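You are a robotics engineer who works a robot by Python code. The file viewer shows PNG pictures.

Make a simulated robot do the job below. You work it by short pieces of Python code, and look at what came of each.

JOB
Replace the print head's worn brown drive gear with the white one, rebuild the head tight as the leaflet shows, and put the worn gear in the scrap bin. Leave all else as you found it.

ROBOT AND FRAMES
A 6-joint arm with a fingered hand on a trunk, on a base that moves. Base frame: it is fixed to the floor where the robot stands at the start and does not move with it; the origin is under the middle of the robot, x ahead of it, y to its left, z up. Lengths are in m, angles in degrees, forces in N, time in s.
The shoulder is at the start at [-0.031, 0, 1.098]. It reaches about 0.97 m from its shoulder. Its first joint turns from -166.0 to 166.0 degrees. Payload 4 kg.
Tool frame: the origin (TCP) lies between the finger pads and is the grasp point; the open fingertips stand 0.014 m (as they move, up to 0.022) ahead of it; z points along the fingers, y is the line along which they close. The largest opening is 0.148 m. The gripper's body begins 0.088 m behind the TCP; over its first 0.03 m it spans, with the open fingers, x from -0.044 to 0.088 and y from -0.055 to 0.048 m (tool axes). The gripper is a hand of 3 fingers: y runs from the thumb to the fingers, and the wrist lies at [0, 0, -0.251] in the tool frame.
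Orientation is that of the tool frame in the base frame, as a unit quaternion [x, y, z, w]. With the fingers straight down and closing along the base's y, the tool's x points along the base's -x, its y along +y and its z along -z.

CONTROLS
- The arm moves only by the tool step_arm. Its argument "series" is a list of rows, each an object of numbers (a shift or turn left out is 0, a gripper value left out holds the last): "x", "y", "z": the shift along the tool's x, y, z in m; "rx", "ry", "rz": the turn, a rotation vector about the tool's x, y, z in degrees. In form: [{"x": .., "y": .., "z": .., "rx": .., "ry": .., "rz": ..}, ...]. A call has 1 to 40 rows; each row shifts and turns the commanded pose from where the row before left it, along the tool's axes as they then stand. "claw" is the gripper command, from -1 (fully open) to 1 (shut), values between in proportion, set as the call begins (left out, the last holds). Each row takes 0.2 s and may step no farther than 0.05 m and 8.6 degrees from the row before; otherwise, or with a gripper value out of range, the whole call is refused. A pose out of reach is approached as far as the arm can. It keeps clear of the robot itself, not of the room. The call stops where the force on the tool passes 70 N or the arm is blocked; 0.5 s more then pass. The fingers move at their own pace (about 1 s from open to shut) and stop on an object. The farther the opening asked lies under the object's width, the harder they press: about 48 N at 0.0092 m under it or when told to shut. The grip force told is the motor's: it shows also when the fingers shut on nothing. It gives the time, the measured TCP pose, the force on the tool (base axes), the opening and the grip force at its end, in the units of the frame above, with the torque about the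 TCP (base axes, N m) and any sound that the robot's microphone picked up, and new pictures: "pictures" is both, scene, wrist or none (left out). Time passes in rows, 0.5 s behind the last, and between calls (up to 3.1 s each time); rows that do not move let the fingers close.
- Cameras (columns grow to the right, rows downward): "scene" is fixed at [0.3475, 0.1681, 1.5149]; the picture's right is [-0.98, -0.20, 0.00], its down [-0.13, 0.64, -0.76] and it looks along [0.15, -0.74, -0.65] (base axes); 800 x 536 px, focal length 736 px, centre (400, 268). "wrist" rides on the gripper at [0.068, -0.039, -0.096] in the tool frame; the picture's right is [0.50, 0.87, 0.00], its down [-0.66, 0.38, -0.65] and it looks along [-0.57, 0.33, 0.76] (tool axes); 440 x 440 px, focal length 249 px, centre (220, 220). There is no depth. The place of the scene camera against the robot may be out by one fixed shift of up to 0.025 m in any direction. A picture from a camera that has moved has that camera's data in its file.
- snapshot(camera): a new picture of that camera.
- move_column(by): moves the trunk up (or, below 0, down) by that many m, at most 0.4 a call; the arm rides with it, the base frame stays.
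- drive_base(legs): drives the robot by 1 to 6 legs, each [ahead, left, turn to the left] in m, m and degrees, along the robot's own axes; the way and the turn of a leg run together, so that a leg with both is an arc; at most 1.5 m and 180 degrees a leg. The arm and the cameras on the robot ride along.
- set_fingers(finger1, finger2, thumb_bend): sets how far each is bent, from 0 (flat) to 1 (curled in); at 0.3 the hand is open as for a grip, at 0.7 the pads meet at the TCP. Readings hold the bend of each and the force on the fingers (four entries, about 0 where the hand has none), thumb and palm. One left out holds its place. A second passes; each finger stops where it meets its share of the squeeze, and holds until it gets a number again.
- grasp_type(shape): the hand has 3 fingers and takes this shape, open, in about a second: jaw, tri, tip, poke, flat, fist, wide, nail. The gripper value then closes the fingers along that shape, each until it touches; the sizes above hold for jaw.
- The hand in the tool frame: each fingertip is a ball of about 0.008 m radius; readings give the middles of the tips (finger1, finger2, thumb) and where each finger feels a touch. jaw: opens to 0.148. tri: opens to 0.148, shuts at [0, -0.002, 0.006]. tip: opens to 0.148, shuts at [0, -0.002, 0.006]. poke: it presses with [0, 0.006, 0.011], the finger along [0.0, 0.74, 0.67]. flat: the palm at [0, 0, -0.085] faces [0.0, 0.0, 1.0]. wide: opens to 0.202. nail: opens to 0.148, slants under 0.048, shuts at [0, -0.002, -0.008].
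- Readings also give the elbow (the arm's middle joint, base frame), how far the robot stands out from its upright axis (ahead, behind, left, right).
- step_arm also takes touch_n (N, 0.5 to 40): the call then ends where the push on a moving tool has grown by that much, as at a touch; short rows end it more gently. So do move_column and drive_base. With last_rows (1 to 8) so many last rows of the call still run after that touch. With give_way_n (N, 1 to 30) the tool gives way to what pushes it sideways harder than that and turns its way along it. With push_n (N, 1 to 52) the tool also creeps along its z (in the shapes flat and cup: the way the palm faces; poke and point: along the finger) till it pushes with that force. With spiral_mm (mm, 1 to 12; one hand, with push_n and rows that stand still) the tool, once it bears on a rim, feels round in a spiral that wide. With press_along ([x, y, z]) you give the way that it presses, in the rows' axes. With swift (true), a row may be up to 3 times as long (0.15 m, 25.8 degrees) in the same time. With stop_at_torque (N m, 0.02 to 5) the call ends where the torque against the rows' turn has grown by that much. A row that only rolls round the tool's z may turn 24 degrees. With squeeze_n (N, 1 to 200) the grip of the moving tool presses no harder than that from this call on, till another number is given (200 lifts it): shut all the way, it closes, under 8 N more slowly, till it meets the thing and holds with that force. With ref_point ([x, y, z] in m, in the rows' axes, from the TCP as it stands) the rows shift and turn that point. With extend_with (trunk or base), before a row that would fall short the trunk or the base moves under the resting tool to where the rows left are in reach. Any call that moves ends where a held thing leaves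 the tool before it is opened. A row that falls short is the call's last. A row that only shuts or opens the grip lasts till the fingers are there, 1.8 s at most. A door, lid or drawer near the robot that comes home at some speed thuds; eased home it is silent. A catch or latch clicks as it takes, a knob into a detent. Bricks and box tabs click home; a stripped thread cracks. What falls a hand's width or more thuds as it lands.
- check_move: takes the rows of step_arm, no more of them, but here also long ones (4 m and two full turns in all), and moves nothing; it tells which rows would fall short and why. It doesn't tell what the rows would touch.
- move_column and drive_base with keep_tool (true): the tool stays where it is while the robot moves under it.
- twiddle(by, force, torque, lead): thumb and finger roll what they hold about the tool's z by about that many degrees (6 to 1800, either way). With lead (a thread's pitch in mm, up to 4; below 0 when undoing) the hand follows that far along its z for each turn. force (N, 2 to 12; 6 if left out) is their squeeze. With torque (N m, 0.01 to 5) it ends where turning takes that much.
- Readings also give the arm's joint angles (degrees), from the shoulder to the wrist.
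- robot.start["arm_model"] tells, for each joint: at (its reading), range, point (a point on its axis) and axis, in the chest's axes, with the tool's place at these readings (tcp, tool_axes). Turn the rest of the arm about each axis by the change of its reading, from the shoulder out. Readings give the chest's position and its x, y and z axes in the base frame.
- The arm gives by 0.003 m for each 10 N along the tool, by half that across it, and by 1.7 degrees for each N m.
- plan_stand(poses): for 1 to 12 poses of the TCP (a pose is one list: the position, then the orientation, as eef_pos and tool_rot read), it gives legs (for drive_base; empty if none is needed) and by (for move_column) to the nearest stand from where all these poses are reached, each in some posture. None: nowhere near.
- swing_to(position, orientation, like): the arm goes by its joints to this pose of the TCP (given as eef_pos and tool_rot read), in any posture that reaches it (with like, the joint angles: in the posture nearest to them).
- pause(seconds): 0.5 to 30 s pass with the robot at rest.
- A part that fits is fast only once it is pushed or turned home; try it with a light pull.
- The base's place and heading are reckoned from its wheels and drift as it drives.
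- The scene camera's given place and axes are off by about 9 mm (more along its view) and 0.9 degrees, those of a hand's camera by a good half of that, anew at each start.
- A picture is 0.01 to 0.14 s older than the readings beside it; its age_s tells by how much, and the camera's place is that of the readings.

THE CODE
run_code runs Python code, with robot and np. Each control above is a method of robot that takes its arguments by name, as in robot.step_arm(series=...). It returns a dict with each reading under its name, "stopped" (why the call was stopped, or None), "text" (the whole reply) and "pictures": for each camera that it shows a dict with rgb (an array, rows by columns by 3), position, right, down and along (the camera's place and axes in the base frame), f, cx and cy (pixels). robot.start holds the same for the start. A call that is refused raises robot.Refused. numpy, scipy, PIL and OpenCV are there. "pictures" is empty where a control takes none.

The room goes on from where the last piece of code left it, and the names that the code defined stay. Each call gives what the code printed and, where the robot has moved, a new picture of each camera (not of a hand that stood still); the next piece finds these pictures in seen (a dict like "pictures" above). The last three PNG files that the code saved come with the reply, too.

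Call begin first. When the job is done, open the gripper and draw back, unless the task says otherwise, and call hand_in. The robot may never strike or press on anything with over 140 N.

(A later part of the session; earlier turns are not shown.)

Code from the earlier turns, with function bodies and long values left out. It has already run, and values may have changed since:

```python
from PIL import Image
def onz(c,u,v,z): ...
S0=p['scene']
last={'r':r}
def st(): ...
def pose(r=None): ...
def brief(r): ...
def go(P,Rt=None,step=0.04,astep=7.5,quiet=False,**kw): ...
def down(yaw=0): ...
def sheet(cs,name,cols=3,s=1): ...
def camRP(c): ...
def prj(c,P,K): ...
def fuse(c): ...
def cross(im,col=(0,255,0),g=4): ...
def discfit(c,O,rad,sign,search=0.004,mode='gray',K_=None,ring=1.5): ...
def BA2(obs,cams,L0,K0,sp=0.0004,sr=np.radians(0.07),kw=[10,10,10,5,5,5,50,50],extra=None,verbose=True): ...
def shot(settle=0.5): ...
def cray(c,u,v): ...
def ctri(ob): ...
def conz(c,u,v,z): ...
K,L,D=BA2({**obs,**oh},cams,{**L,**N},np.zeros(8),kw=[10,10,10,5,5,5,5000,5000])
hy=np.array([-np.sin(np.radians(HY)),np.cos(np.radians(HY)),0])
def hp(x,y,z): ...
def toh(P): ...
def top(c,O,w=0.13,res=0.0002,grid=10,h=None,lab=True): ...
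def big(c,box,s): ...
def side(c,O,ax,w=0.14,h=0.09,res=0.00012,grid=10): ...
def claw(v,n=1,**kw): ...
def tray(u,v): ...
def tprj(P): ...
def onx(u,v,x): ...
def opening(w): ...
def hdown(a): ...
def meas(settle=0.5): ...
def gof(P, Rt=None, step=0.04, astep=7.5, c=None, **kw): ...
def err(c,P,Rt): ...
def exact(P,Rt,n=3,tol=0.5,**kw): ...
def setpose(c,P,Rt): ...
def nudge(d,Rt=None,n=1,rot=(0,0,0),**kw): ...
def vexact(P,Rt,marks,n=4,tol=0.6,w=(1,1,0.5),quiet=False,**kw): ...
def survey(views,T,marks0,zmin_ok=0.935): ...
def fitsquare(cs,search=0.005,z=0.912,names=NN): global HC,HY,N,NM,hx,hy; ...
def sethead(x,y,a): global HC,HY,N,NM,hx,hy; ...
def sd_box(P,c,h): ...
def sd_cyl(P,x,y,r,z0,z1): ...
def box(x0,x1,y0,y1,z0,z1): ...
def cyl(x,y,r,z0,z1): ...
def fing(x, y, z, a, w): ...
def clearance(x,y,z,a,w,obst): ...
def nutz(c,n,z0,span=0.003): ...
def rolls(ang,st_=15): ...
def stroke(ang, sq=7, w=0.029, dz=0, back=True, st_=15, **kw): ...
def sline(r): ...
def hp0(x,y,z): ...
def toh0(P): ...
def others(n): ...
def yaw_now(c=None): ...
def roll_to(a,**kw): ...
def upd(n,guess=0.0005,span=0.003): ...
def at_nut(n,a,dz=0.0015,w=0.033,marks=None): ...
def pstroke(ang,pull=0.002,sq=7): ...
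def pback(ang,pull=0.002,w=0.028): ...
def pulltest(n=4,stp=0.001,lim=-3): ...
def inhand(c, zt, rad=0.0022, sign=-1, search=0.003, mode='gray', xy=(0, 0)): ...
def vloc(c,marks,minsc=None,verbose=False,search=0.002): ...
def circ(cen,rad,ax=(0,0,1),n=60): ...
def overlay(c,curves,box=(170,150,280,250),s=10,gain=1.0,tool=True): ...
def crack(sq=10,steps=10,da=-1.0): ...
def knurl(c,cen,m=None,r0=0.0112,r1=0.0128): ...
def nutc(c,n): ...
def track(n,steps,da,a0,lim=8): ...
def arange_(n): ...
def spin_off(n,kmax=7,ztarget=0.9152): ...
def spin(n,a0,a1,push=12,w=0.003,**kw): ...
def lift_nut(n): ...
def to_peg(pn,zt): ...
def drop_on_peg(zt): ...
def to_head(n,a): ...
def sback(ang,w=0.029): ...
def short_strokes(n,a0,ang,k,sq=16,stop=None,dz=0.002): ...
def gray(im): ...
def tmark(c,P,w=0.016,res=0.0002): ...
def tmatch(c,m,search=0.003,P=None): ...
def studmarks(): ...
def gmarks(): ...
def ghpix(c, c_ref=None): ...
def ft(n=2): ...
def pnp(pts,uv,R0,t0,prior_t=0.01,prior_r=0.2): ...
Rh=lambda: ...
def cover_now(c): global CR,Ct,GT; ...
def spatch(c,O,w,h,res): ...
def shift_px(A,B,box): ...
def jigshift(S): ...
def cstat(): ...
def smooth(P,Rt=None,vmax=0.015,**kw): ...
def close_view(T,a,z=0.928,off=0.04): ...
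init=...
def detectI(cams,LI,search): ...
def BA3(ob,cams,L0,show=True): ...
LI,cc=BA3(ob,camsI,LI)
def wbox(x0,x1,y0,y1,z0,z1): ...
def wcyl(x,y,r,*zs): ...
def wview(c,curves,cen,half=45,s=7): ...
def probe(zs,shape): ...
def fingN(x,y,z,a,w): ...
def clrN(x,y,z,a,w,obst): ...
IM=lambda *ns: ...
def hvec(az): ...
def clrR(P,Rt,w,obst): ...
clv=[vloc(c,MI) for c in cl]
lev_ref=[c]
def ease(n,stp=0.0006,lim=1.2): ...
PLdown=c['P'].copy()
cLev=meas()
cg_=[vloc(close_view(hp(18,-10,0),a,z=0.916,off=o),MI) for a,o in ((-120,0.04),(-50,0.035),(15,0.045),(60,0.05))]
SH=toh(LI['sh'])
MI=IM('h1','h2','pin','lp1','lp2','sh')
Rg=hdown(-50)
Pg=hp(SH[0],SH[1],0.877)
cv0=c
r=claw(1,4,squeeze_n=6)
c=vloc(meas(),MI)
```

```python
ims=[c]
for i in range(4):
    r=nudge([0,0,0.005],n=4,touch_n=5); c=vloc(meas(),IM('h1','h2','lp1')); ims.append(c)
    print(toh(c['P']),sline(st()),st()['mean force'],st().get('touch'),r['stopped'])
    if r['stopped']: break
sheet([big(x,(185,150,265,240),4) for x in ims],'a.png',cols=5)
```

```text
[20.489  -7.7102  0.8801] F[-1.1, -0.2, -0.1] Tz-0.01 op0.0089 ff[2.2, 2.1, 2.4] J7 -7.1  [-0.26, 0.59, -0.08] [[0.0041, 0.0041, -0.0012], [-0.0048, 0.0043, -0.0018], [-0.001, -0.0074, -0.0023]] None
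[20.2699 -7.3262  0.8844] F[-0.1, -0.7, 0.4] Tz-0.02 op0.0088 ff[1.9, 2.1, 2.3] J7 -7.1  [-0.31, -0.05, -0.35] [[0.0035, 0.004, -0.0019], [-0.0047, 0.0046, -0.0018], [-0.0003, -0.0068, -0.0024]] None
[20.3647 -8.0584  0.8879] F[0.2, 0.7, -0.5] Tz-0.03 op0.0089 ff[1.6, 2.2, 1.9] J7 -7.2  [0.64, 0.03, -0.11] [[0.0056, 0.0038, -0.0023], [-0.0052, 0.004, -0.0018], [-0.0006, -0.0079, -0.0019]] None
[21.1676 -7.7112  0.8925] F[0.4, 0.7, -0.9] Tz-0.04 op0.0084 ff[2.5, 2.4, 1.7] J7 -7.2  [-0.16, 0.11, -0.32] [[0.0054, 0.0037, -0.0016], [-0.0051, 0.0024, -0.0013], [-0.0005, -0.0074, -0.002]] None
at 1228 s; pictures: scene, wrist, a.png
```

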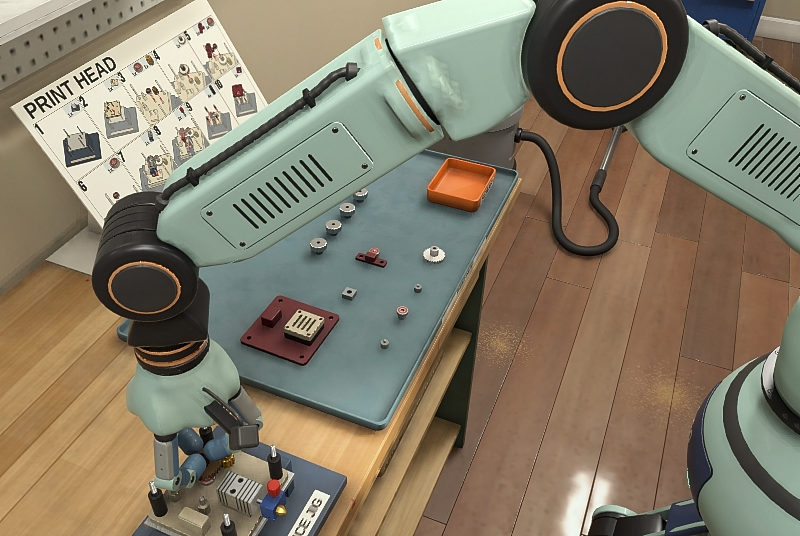

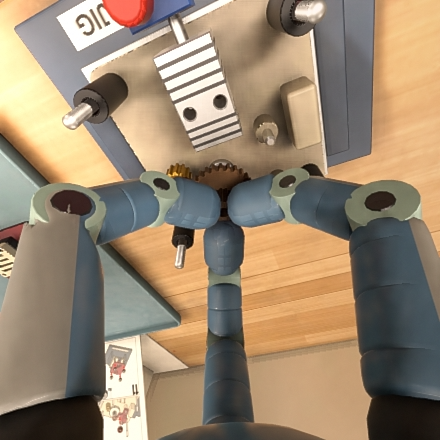

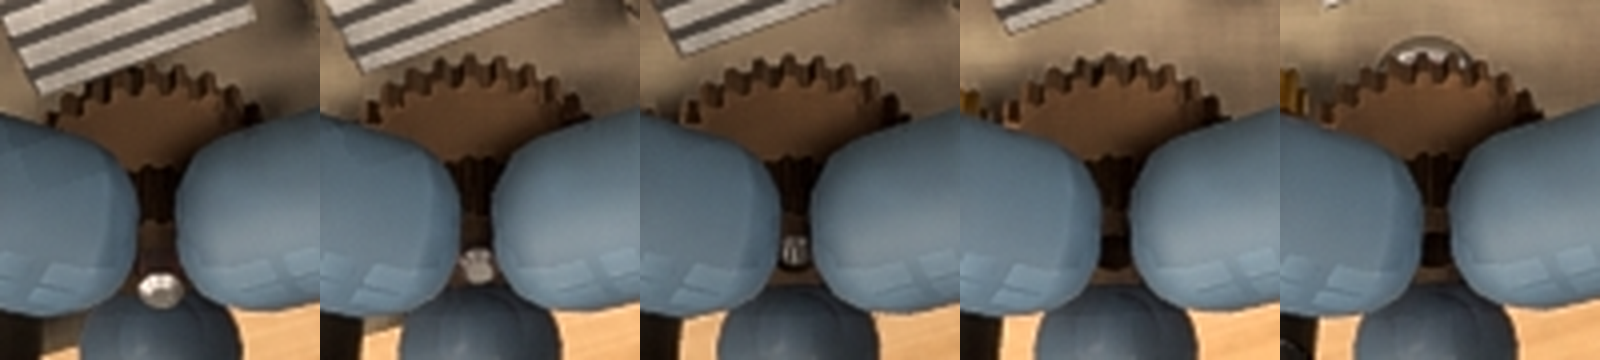

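```python
print(r['text'])
r=nudge([0,0,0.014],n=7,touch_n=5,squeeze_n=7); c=vloc(meas(),IM('h1','h2','lp1')); print(toh(c['P']),sline(st()),r['stopped']); gear_ref=c
Image.fromarray(big(c,(175,130,275,240),6)).save('a.png')
```

```text
time: 1227.4
eef_pos: [0.6103, -0.2136, 0.8933]
tool_rot: [0.511, 0.859, 0.002, -0.002]
ft_force: [-0.3, 0.3, -0.4]
wrist_torque: [-0.01, -0.02, -0.01]
opening: 0.0088
grasp_force: 4.1
shape: nail
bend: [0.73, 0.73, 0.61]
finger forces: [2.0, 2.3, 0.1, 0.0, 1.6, 0.0]
fingertips: [[0.0102, 0.0047, -0.009], [-0.0096, 0.0049, -0.0096], [0.0006, -0.0116, -0.0083]]
touch: [[0.0044, 0.0026, -0.0021], [-0.0062, 0.0025, -0.0022], [-0.0009, -0.0062, -0.003]]
joint angles: [-29.3, 43.1, 0.0, 72.6, -4.7, 56.6, -7.2]
elbow: [0.3191, -0.3256, 1.3014]
joints allow a turn about the tool's z of: [180.0, -160.0]
trunk travel left (down, up): [-0.249, 0.068]
robot x, y, heading: [0.052, -0.4226, -10.5]
stands out: [0.581, 0.293, 0.367, 0.26]
chest position: [-0.0115, -0.4073, 1.1029]
chest axes: [[0.972, -0.1765, -0.1549], [0.1786, 0.9839, 0.0], [0.1524, -0.0277, 0.9879]]
[21.3374 -7.7665  0.9084] F[0.0, 0.4, -0.2] Tz0.01 op0.0080 ff[3.5, 2.9, 2.4] J7 -7.3  None
at 1230 s; pictures: scene, wrist, a.png
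```

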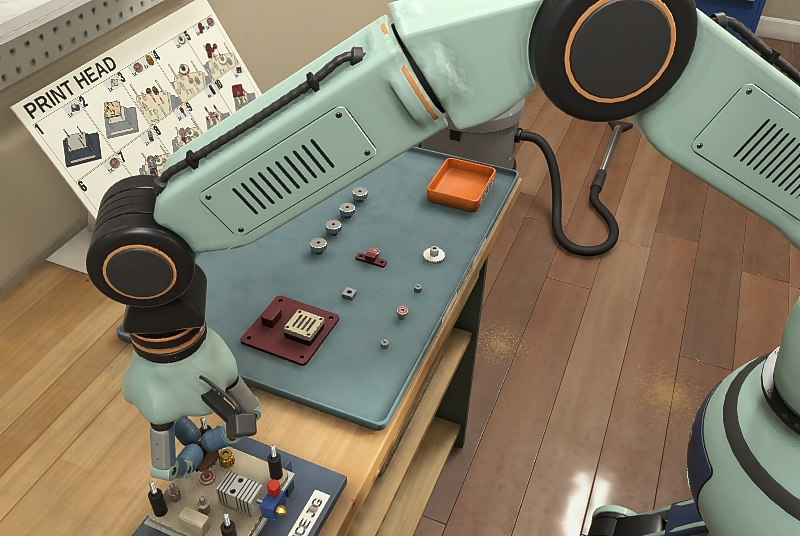

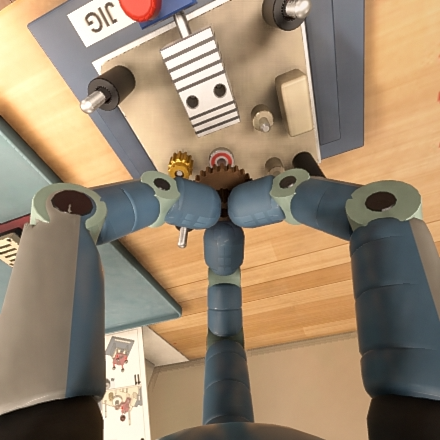

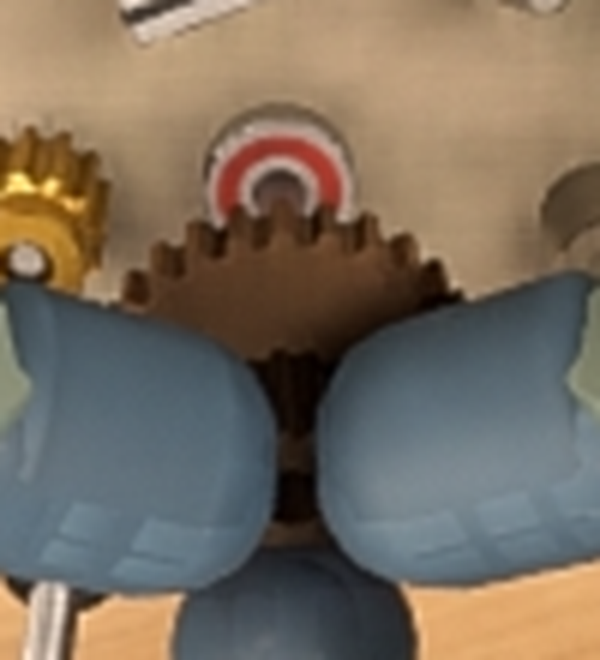

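```python
print([onz(S0,*uv,0.80) for uv in [(428,188),(449,158),(496,168),(478,201)]], onz(S0,434,249,0.80),L['gear'])
r=smooth(pose()[0]+[0,0,0.03],Rg,vmax=0.008)
PG=np.array([0.545,-0.755,0])
r=smooth([0.56,-0.45,0.935],Rg,vmax=0.018); print(sline(r))
r=smooth(PG+[0,0,0.85],Rg,vmax=0.018); print(sline(r))
r=smooth(PG+[0,0,0.806],Rg,vmax=0.008); c=meas(); print(c['P'],sline(r))
r=nudge([0,0,-0.010],n=12,touch_n=2.5); print(r['eef_pos'],r['stopped']); print(ease(4))
Image.fromarray(big(meas(),(175,130,275,240),6)).save('a.png')
```

```text
[array([ 0.508, -0.862,  0.8  ]), array([ 0.4871, -0.9632,  0.8   ]), array([ 0.4007, -0.9472,  0.8   ]), array([ 0.4199, -0.841 ,  0.8   ])] [ 0.4709 -0.7016  0.8   ] [ 0.4634 -0.6977  0.8014]
F[0.1, -0.4, -0.5] Tz-0.01 op0.0080 ff[3.2, 3.0, 2.4] J7 -31.6 
F[0.8, -0.6, -0.3] Tz0.01 op0.0077 ff[2.7, 2.5, 2.9] J7 -64.2 
[ 0.5455 -0.755   0.8055] F[0.6, 0.4, -1.0] Tz0.03 op0.0077 ff[2.8, 2.2, 3.2] J7 -64.4 
[0.5455, -0.7554, 0.7995] stopped in row 11: the force on the tool changed by as much as was asked; the commanded pose now lies on the row's line, as far along as the tool got
[0.5454, -0.7555, 0.7992] [0.13, -0.57, 2.62] [3.8, 5.8, 5.9]
True
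at 1248 s; pictures: scene, wrist, a.png
```

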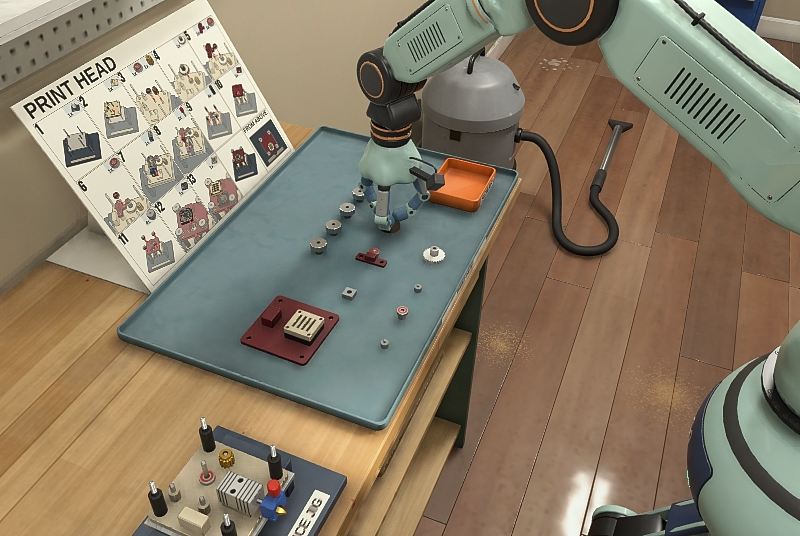

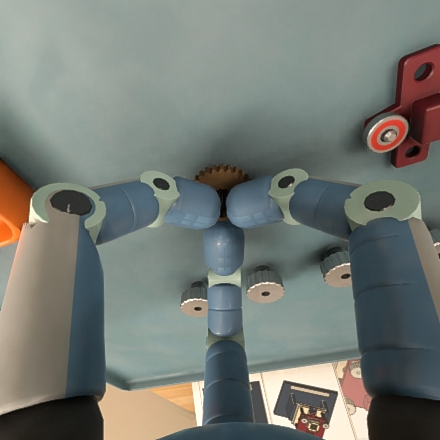

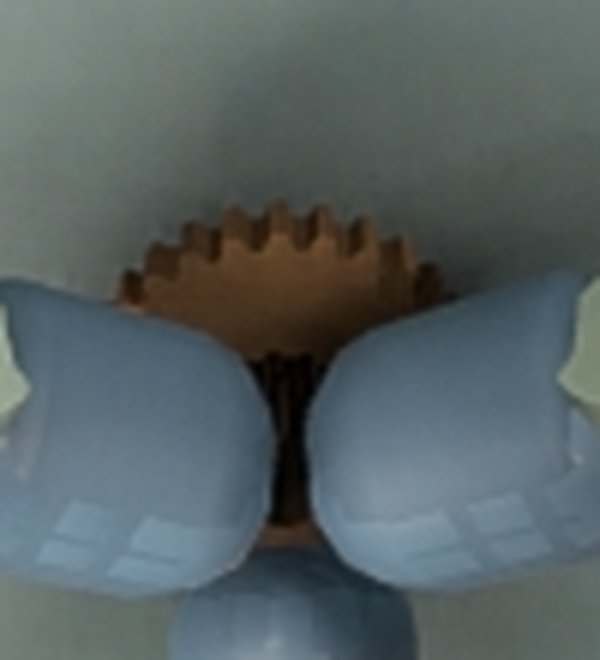

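```python
claw(opening(0.022),3); nudge([0,0,0.03],n=3); cOld=meas()
go(L['gear']+[0,0,0.025],down(-60),quiet=True)
MM=[(L['sq'],0.0037,-1)]+[(L[s],0.0055,1,'red',30) for s in('s1','s3')]
cw=[]
for yaw in (-60,-131):
    go(L['gear']+[0,0,0.025],down(yaw),quiet=True); c=vloc(meas(),MM); cw.append(c)
    o=discfit(c,L['gear'],0.0027,-1); print(o[1]-L['gear'],o[2],c.get('nv'))
G=L['gear']
sheet([overlay(c,[circ(G,0.0063),circ(G-[0,0,0.013],0.0063),circ(G-[0,0,0.013],0.0168),circ(G-[0,0,0.018],0.0168)],box=(175,120,275,220),s=6,tool=False,gain=0.9) for c in cw]+[big(cOld,(175,120,275,220),6)],'a.png',cols=3)
```

```text
[0.0001 0.0001 0.    ] 55.432167 1
[ 0.0008 -0.0013  0.    ] 86.9427 None
at 1256 s; pictures: scene, wrist, a.png
```

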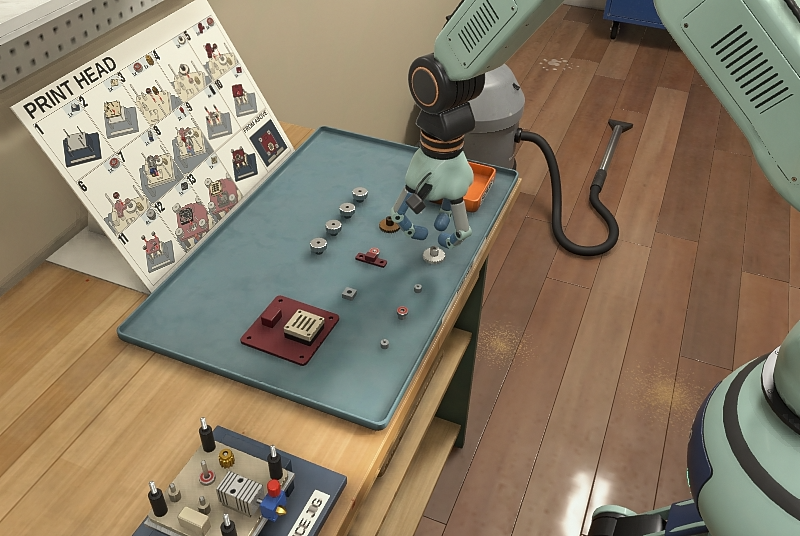

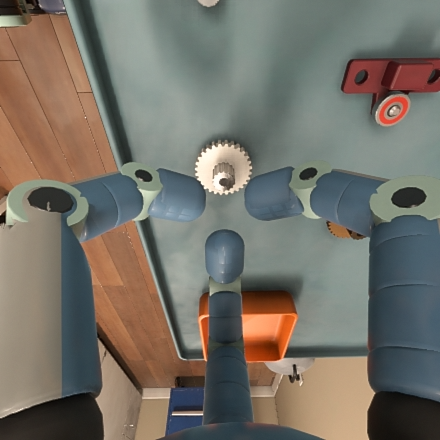

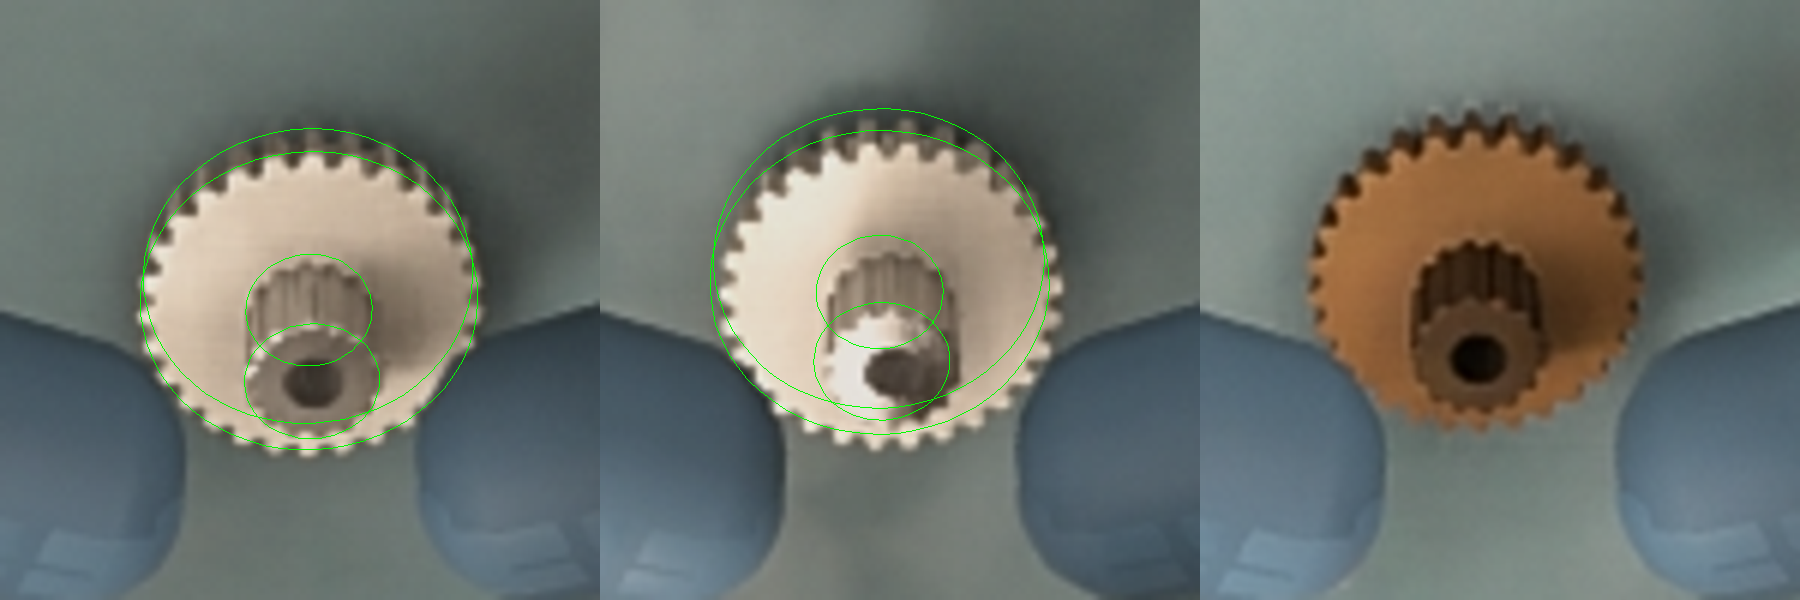

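```python
_vloc=vloc
def vloc(c,marks,**kw):
    c2=_vloc(c,marks,**kw)
    if np.linalg.norm(c2['P']-c['P'])>0.0022: print('vloc jump ignored',np.round((c2['P']-c['P'])*1000,1)); return c
    return c2
Rw_=down(-60); claw(opening(0.016),3,squeeze_n=7)
go(G+[0,0,0.02],Rw_,quiet=True)
MG=MM+[(G,0.0027,-1)]
c=vexact(G+[0,0,0.006],Rw_,MG,step=0.005,touch_n=3,tol=0.7)
c=vexact(G+[0,0,-0.0037],Rw_,MG,step=0.002,touch_n=3,tol=0.5,w=(1,1,1),n=6); cw0=c
r=claw(1,4,squeeze_n=7); print(sline(r),r['mean force'],r.get('touch')); cw1=meas()
nudge([0,0,0.012],n=6); cw2=meas(); print(sline(st()),st().get('touch'))
sheet([big(x,(175,140,275,240),6) for x in (cw0,cw1,cw2)],'a.png',cols=3)
```

```text
err mm [ 0.0984  0.1031 -0.514 ] [-0.0429  0.3578  0.0491] nv 1
err mm [ 0.0661  0.0402 -0.324 ] [ 0.0039 -0.1556 -0.036 ] nv 2
F[0.1, 0.3, 1.6] Tz0.00 op0.0084 ff[4.5, 4.1, 4.9] J7 -67.6  [-0.09, 0.1, 1.12] [[0.0051, 0.0044, -0.003], [-0.0053, 0.0042, -0.0027], [-0.0009, -0.0055, -0.0033]]
F[0.3, -0.2, -0.2] Tz0.00 op0.0075 ff[5.4, 6.3, 5.1] J7 -67.5  [[0.0049, 0.0043, -0.0008], [-0.0054, 0.0055, -0.0024], [-0.0003, -0.005, -0.0019]]
at 1275 s; pictures: scene, wrist, a.png
```

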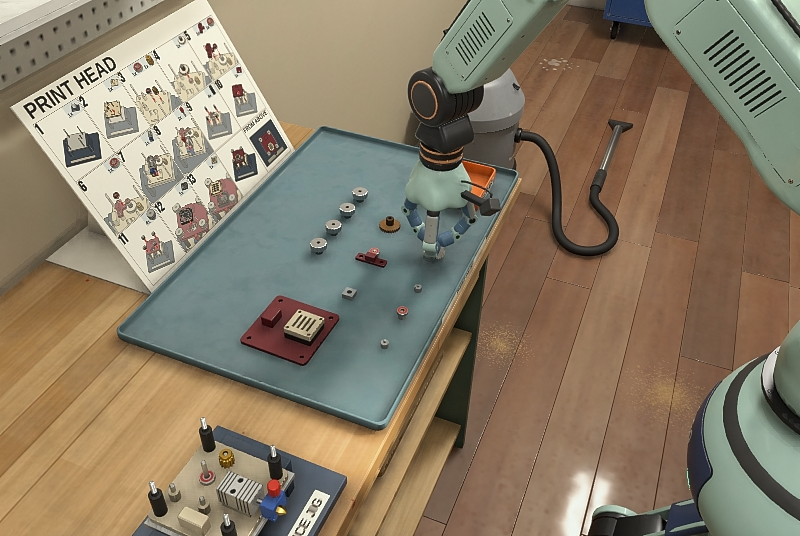

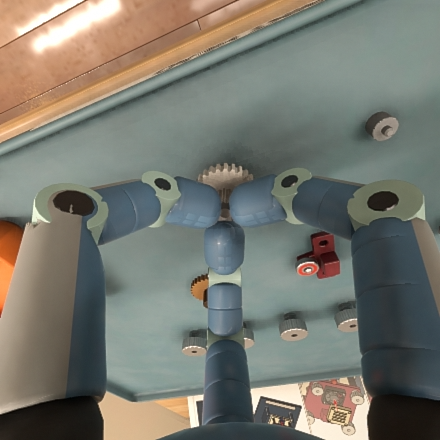

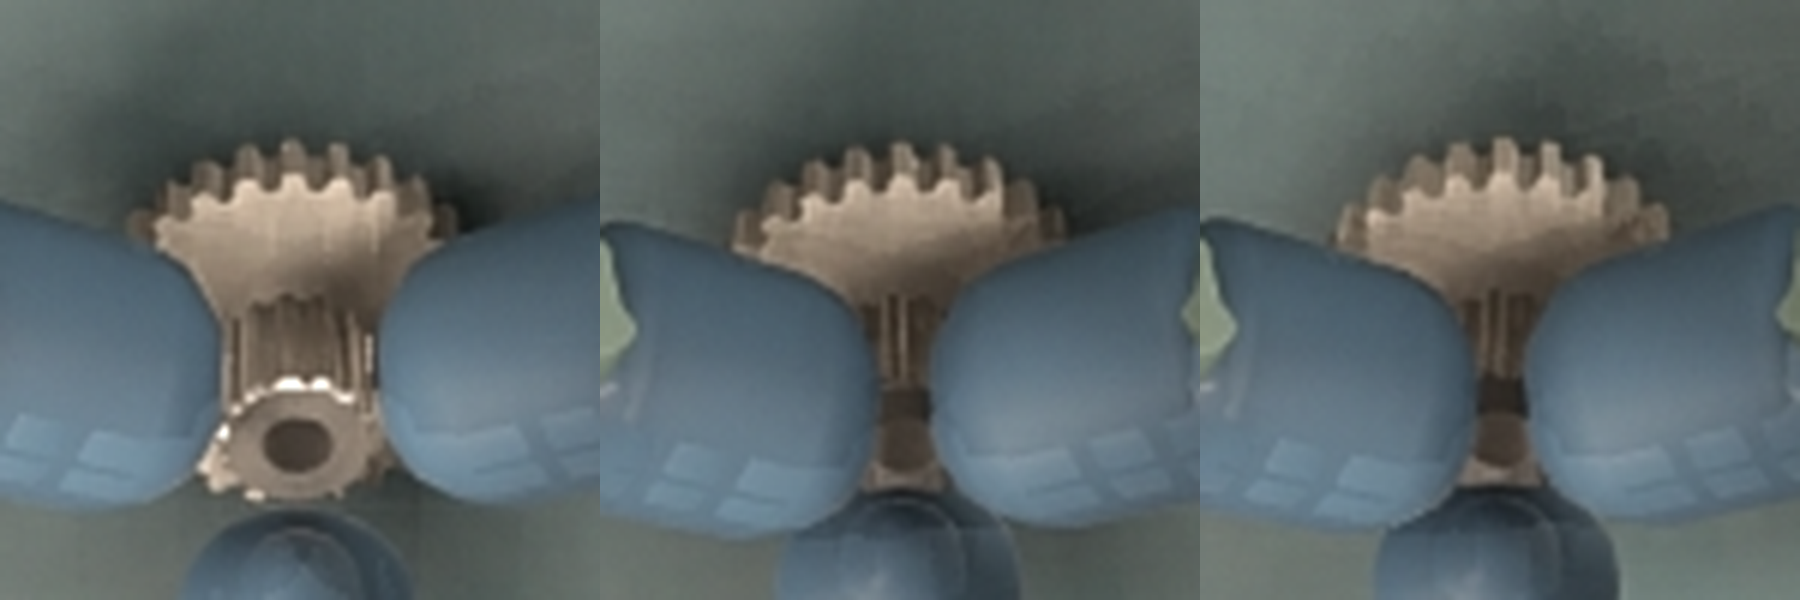

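```python
r=smooth(pose()[0]+[0,0,0.12],Rg,vmax=0.015); print(sline(r))
r=smooth([0.56,-0.40,0.94],Rg,vmax=0.018); print(sline(r))
r=smooth(hp(SH[0],SH[1],0.935),Rg,vmax=0.018); print(sline(r))
MH=IM('h1','h2','lp1','pin')
c=vexact(hp(SH[0],SH[1],0.912),Rg,MH,step=0.006,touch_n=3,tol=0.7)
def gearcurves(top,ax):
    ax=np.array(ax,float); ax/=np.linalg.norm(ax)
    return [circ(top,0.0028,ax),circ(top,0.0063,ax),circ(top+ax*0.012,0.0063,ax),circ(top+ax*0.012,0.017,ax),circ(top+ax*0.018,0.017,ax)]
g0=cw0['R'].inv().apply(G-cw0['P']); a0_=cw0['R'].inv().apply([0,0,-1]); print(g0,a0_)
sheet([overlay(x,gearcurves(g0,a0_),box=(185,150,265,230),s=9) for x in (cw0,c)],'a.png',cols=2)
```

```text
F[0.2, -0.4, -0.4] Tz0.00 op0.0075 ff[5.6, 6.4, 5.0] J7 -65.0 
F[0.4, 0.5, -0.4] Tz0.02 op0.0076 ff[6.1, 6.1, 5.9] J7 -25.7 
F[0.0, -1.3, -0.1] Tz0.02 op0.0069 ff[5.2, 5.4, 4.9] J7 -6.9 
err mm [ 0.1101  0.3446 -0.3468] [ 0.0931  0.4238 -0.0526] nv 3
[-0.     -0.0001 -0.004 ] [ 0.0013 -0.0024  1.    ]
at 1290 s; pictures: scene, wrist, a.png
```

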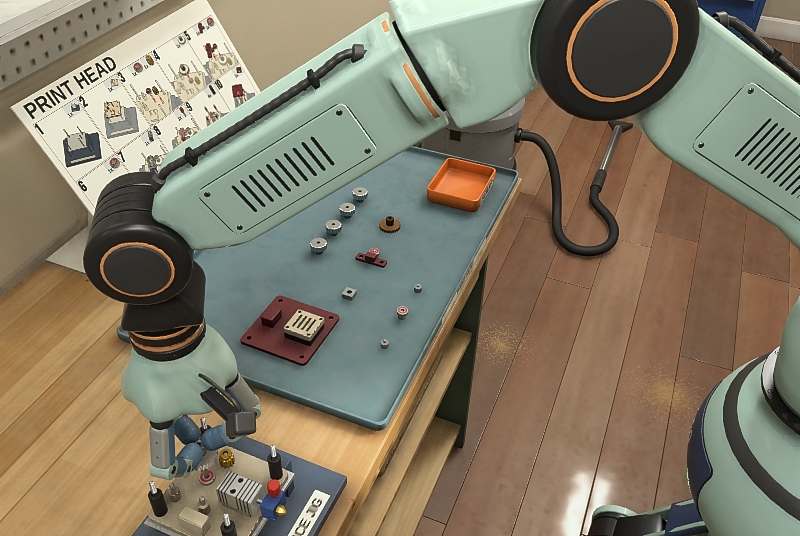

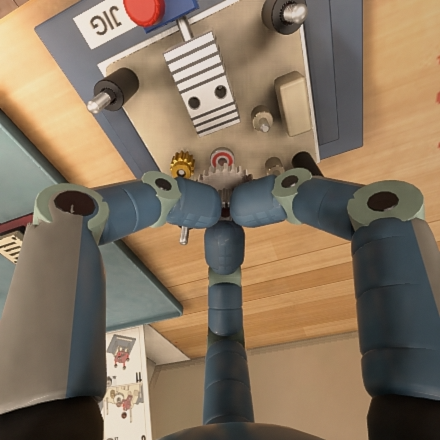

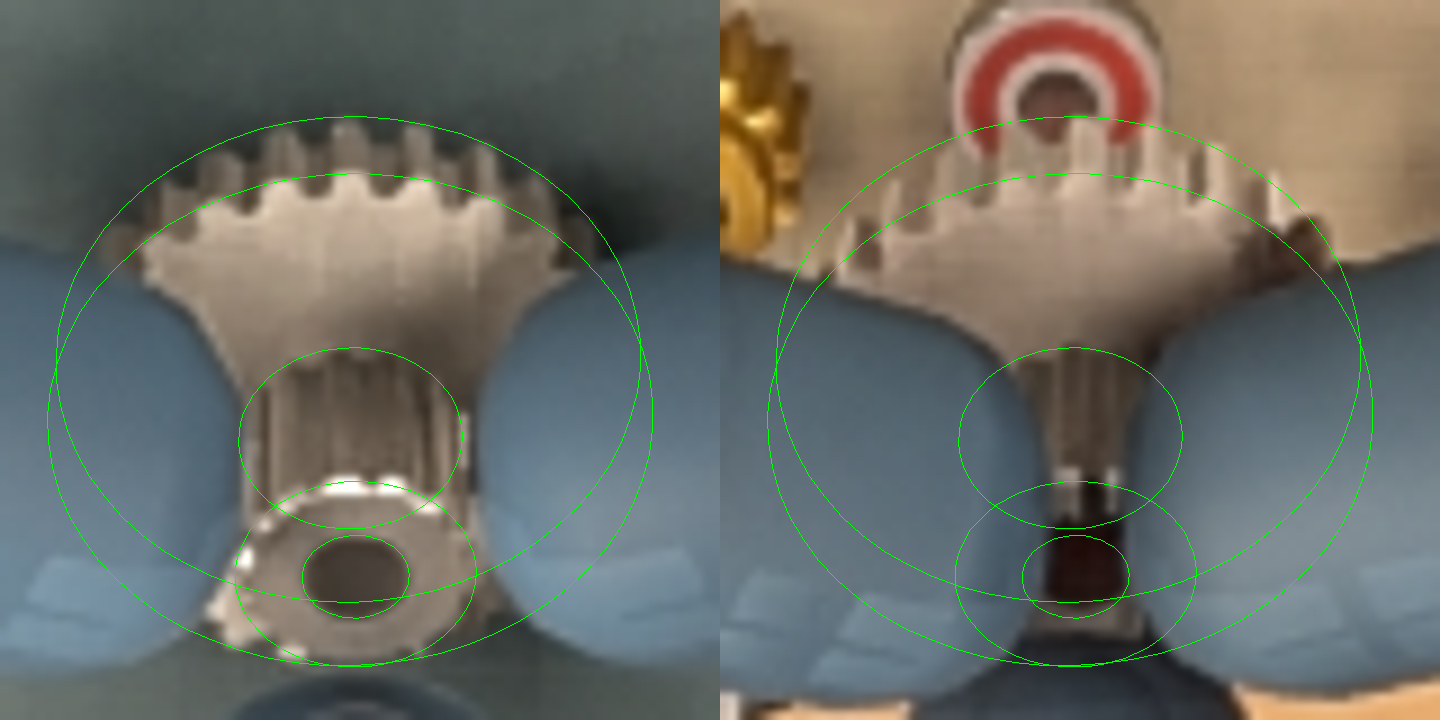

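```python
offg=np.array([0.0001,0.0007,0.0152])
P=hp(SH[0],SH[1]+0.15,0.8895)-Rg.apply(offg)
c=vexact(P,Rg,MH,step=0.004,touch_n=2.5,tol=0.4,n=7); cA=c
r=nudge([0,0,-0.007],n=10,touch_n=2.5); c=vloc(meas(),MH); print(toh(c['P']),sline(st()),st()['mean force'],r['stopped'])
sheet([overlay(x,gearcurves(g0,a0_),box=(185,150,265,230),s=9) for x in (cA,c)],'a.png',cols=2)
```

```text
err mm [-0.0843  0.2174  0.1765] [ 0.1746 -0.0803 -0.1376] nv 2
[19.989  -7.8776  0.8974] F[0.0, -0.1, -0.1] Tz0.00 op0.0069 ff[3.4, 4.0, 3.0] J7 -6.9  [0.27, -0.35, -0.22] None
at 1297 s; pictures: scene, wrist, a.png
```

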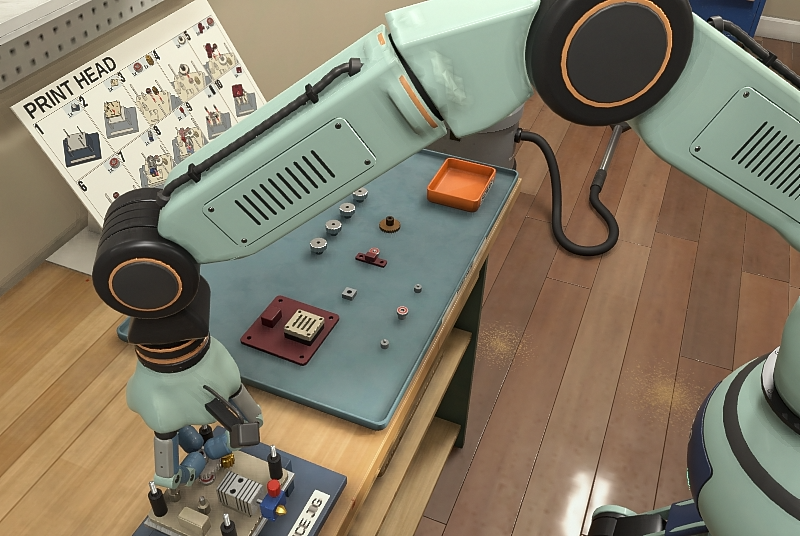

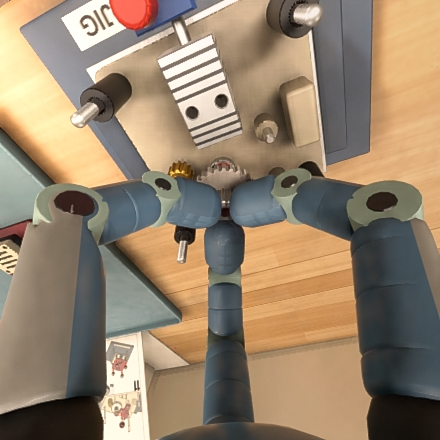

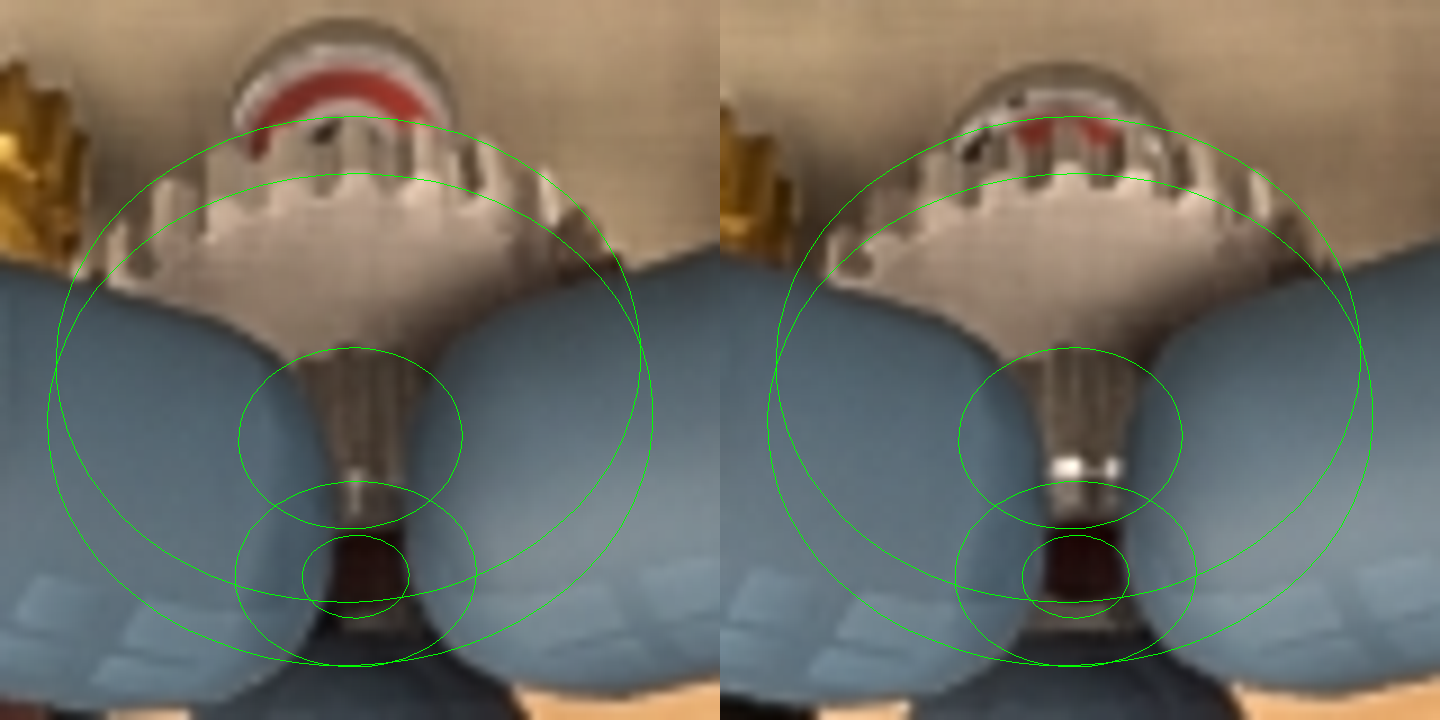

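```python
for zt in (0.892,0.886,0.881):
    P=hp(SH[0],SH[1]+0.15,0)-Rg.apply([0.0002,0.0005,0]); P[2]=zt
    r=gof(P,Rg,c=c,step=0.001,touch_n=3); c=vloc(meas(),MH); print(toh(c['P']),sline(st()),st()['mean force'],r['stopped'])
    if r['stopped']: break
else:
    print(ease(8,stp=0.0007)); c=vloc(meas(),MH); print(toh(c['P']))
Image.fromarray(overlay(c,gearcurves(g0,a0_),box=(175,140,275,240),s=8)).save('a.png')
```

```text
[19.6217 -8.0135  0.8932] F[0.5, -0.2, -0.4] Tz-0.03 op0.0069 ff[3.5, 3.9, 2.8] J7 -6.6  [-0.3, -0.43, -0.69] None
[19.7234 -8.0179  0.8864] F[-0.3, -0.4, -0.5] Tz0.03 op0.0071 ff[4.3, 4.4, 4.0] J7 -6.6  [-0.09, -0.02, -0.21] None
[19.9647 -8.5721  0.8793] F[-0.7, -0.5, -0.2] Tz0.01 op0.0062 ff[3.3, 3.7, 3.6] J7 -6.4  [0.42, 0.13, -0.18] None
[0.6083, -0.2152, 0.8792] [0.19, 0.33, -0.47] [3.3, 3.6, 3.5]
[0.6083, -0.2153, 0.8792] [0.29, 0.34, -0.17] [3.3, 3.7, 3.5]
[0.6083, -0.2152, 0.8787] [0.36, -0.32, 1.06] [3.9, 4.3, 4.7]
[0.6082, -0.2152, 0.8785] [0.32, -0.05, 2.39] [5.7, 6.4, 6.7]
True
[19.5929 -8.3107  0.8787]
at 1307 s; pictures: scene, wrist, a.png
```

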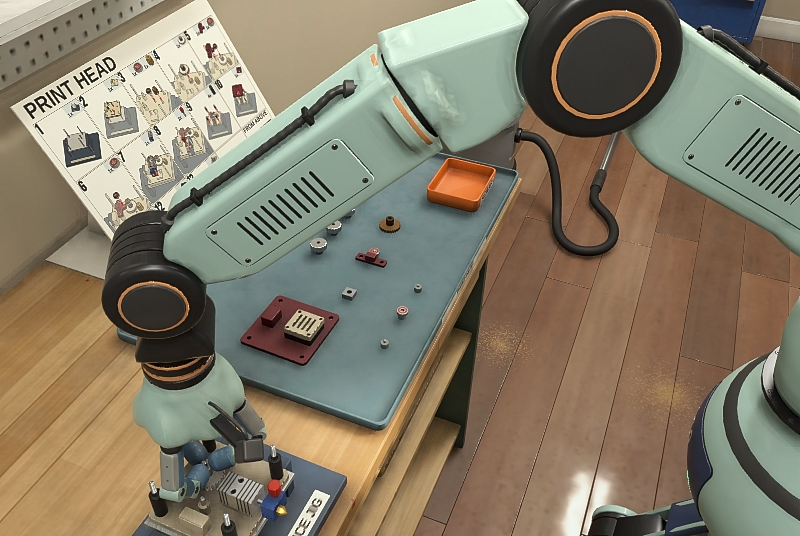

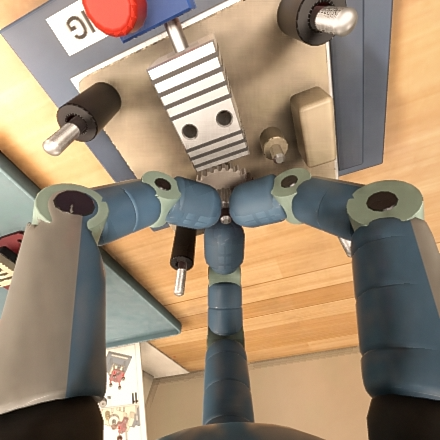

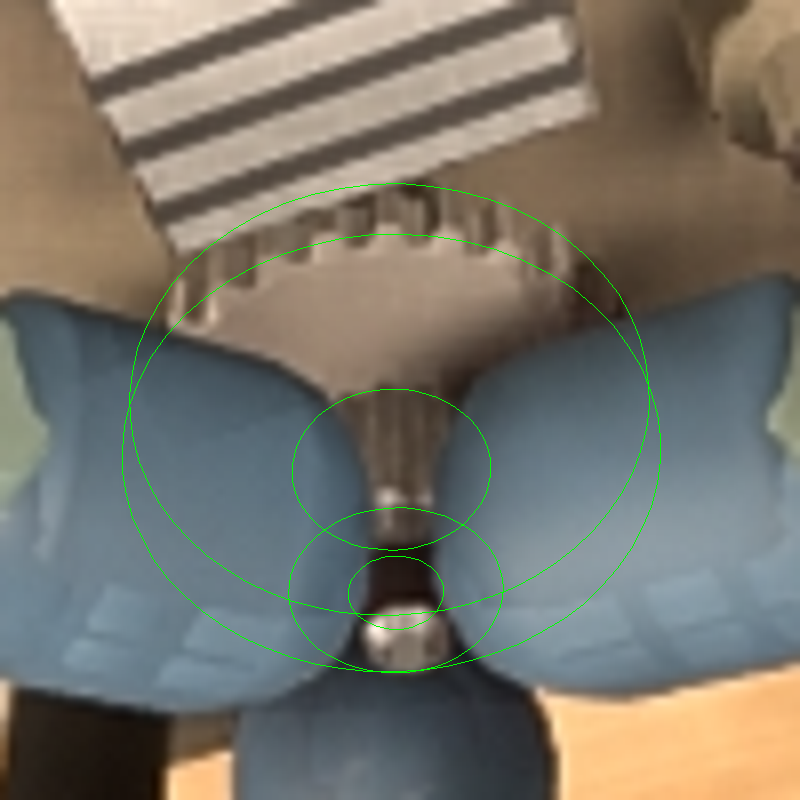

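```python
claw(opening(0.017),3); nudge([0,0,0.035],n=5); claw(opening(0.05),2)
cg2=[vloc(close_view(hp(18,-10,0),a,z=0.916,off=o),MI) for a,o in ((-50,0.035),(-120,0.04))]
sheet([top(c,hp(18,-10,0.868),0.06,0.0001,grid=10) for c in cg2+[cg_[1],cg_[0]]],'a.png',cols=2)
nudge([0,0,0.03],n=2)
go([0.56,-0.45,0.93],hdown(-90),quiet=True)
MM=[(L['sq'],0.0037,-1)]+[(L[s],0.0055,1,'red',30) for s in('s1','s3')]
claw(opening(0.04),2)
go(np.r_[PLdown[:2],0.86],hdown(-120),quiet=True)
cv=[vloc(close_view(PLdown,a,z=0.83,off=o),MM) for a,o in ((-120,0.035),(-60,0.035),(0,0.035))]
sheet([top(c,np.r_[PLdown[:2]-hy[:2]*0.004,0.7883],0.06,0.0001,grid=10) for c in cv],'b.png',cols=3)
```

```text
at 1327 s; pictures: scene, wrist, a.png, b.png
```

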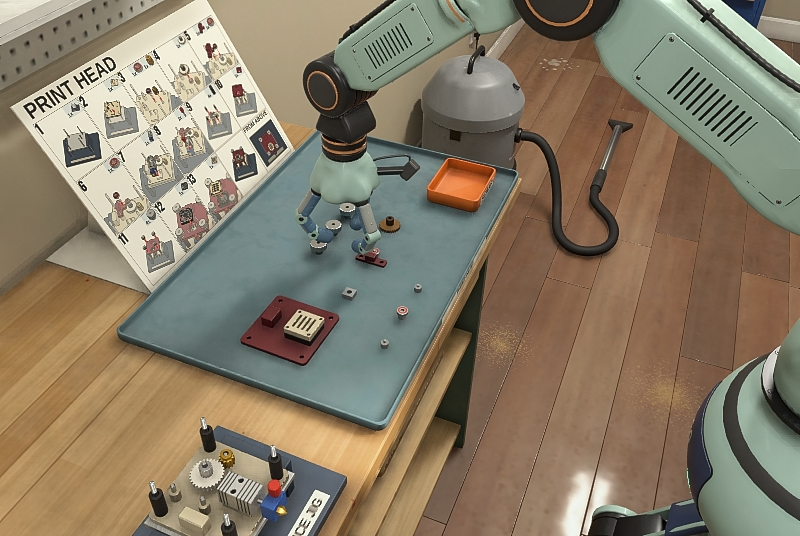

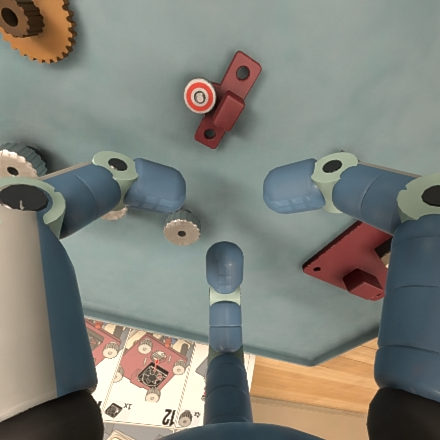

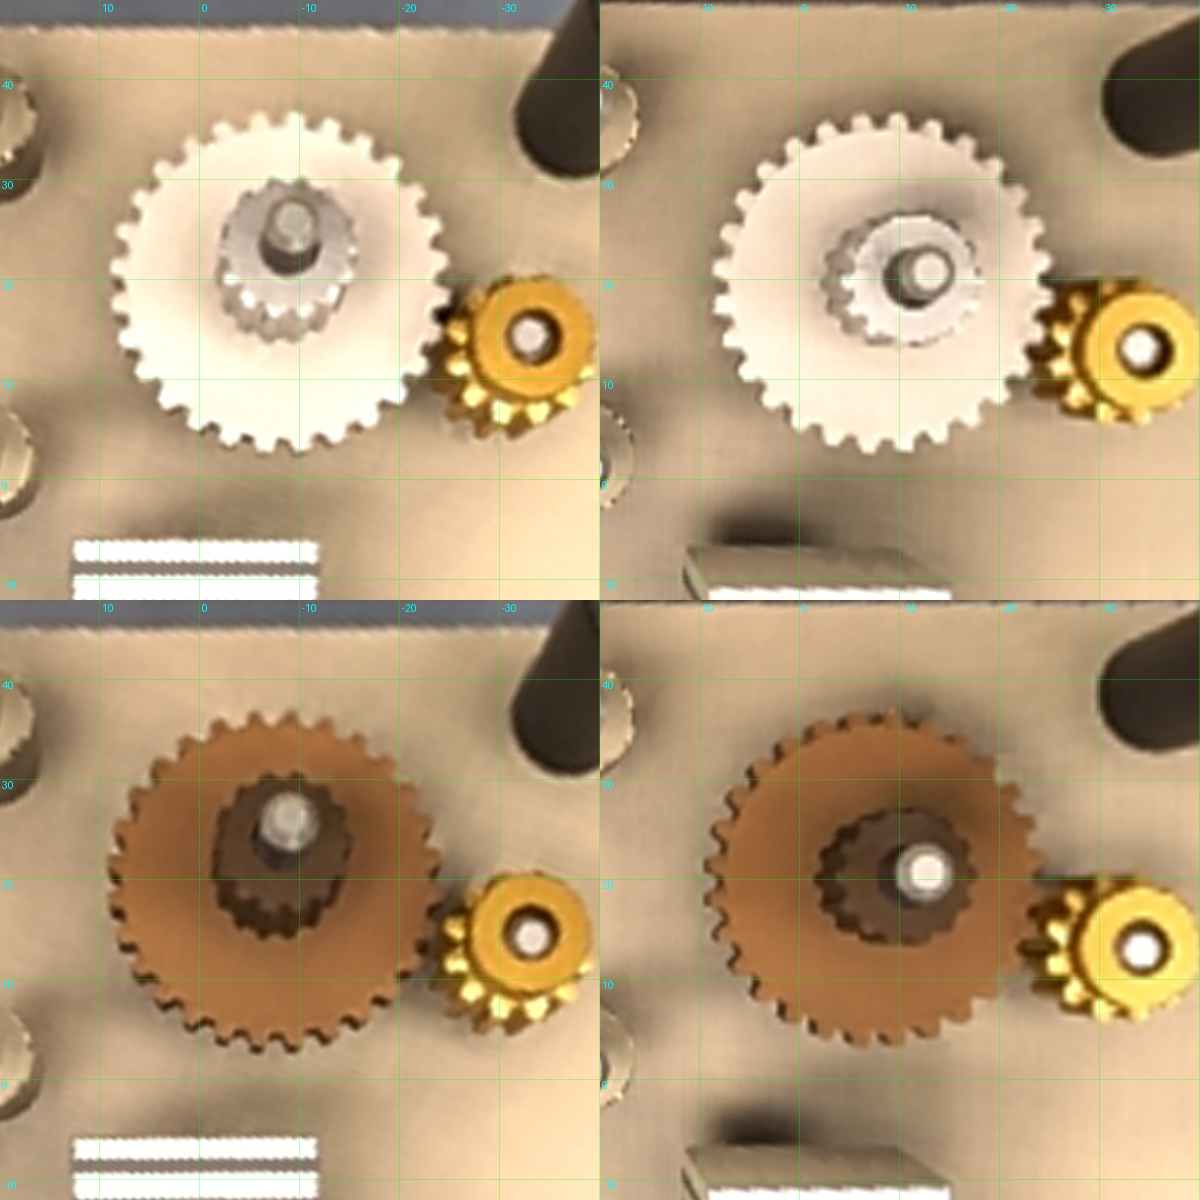

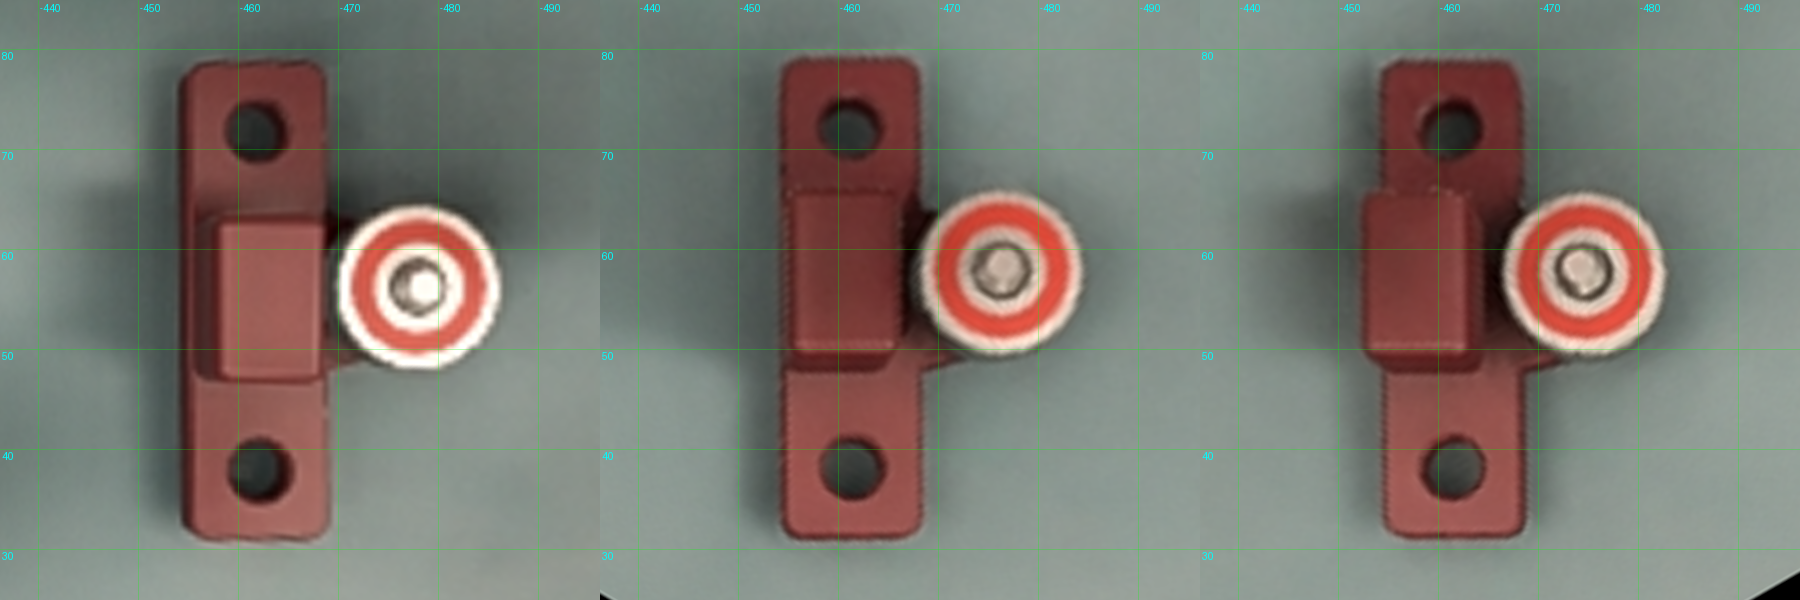

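```python
def tri_disc(cs_,O,rad,sign,mode='gray',ring=1.5,search=0.003,minsc=10):
    for it in range(2):
        ob2=[]
        for c in cs_:
            o=discfit(c,O,rad,sign,search=search,mode=mode,ring=ring)
            if o and o[2]>minsc: ob2.append((c,*o[0]))
        O,e=ctri(ob2); search=0.0015
    return O,e
ibm,e=tri_disc(cv,hp(56,-476,0.7945),0.006,1,'rg',1.25); print(toh(ibm),e)
lh1,e=tri_disc(cv,hp(38.1,-461.6,0.7883),0.0032,-1,'rg',1.4); print(toh(lh1),e)
lh2,e=tri_disc(cv,hp(72,-461.3,0.7883),0.0032,-1,'rg',1.4); print(toh(lh2),e)
```

```text
[  56.0691 -475.0132    0.7952] [0.1, 0.2, 0.1]
[  38.0102 -461.5706    0.7894] [0.2, 0.3, 0.1]
[  71.6777 -461.2787    0.7899] [0.1, 0.2, 0.1]
at 1327 s; pictures: none, as the robot has not moved
```

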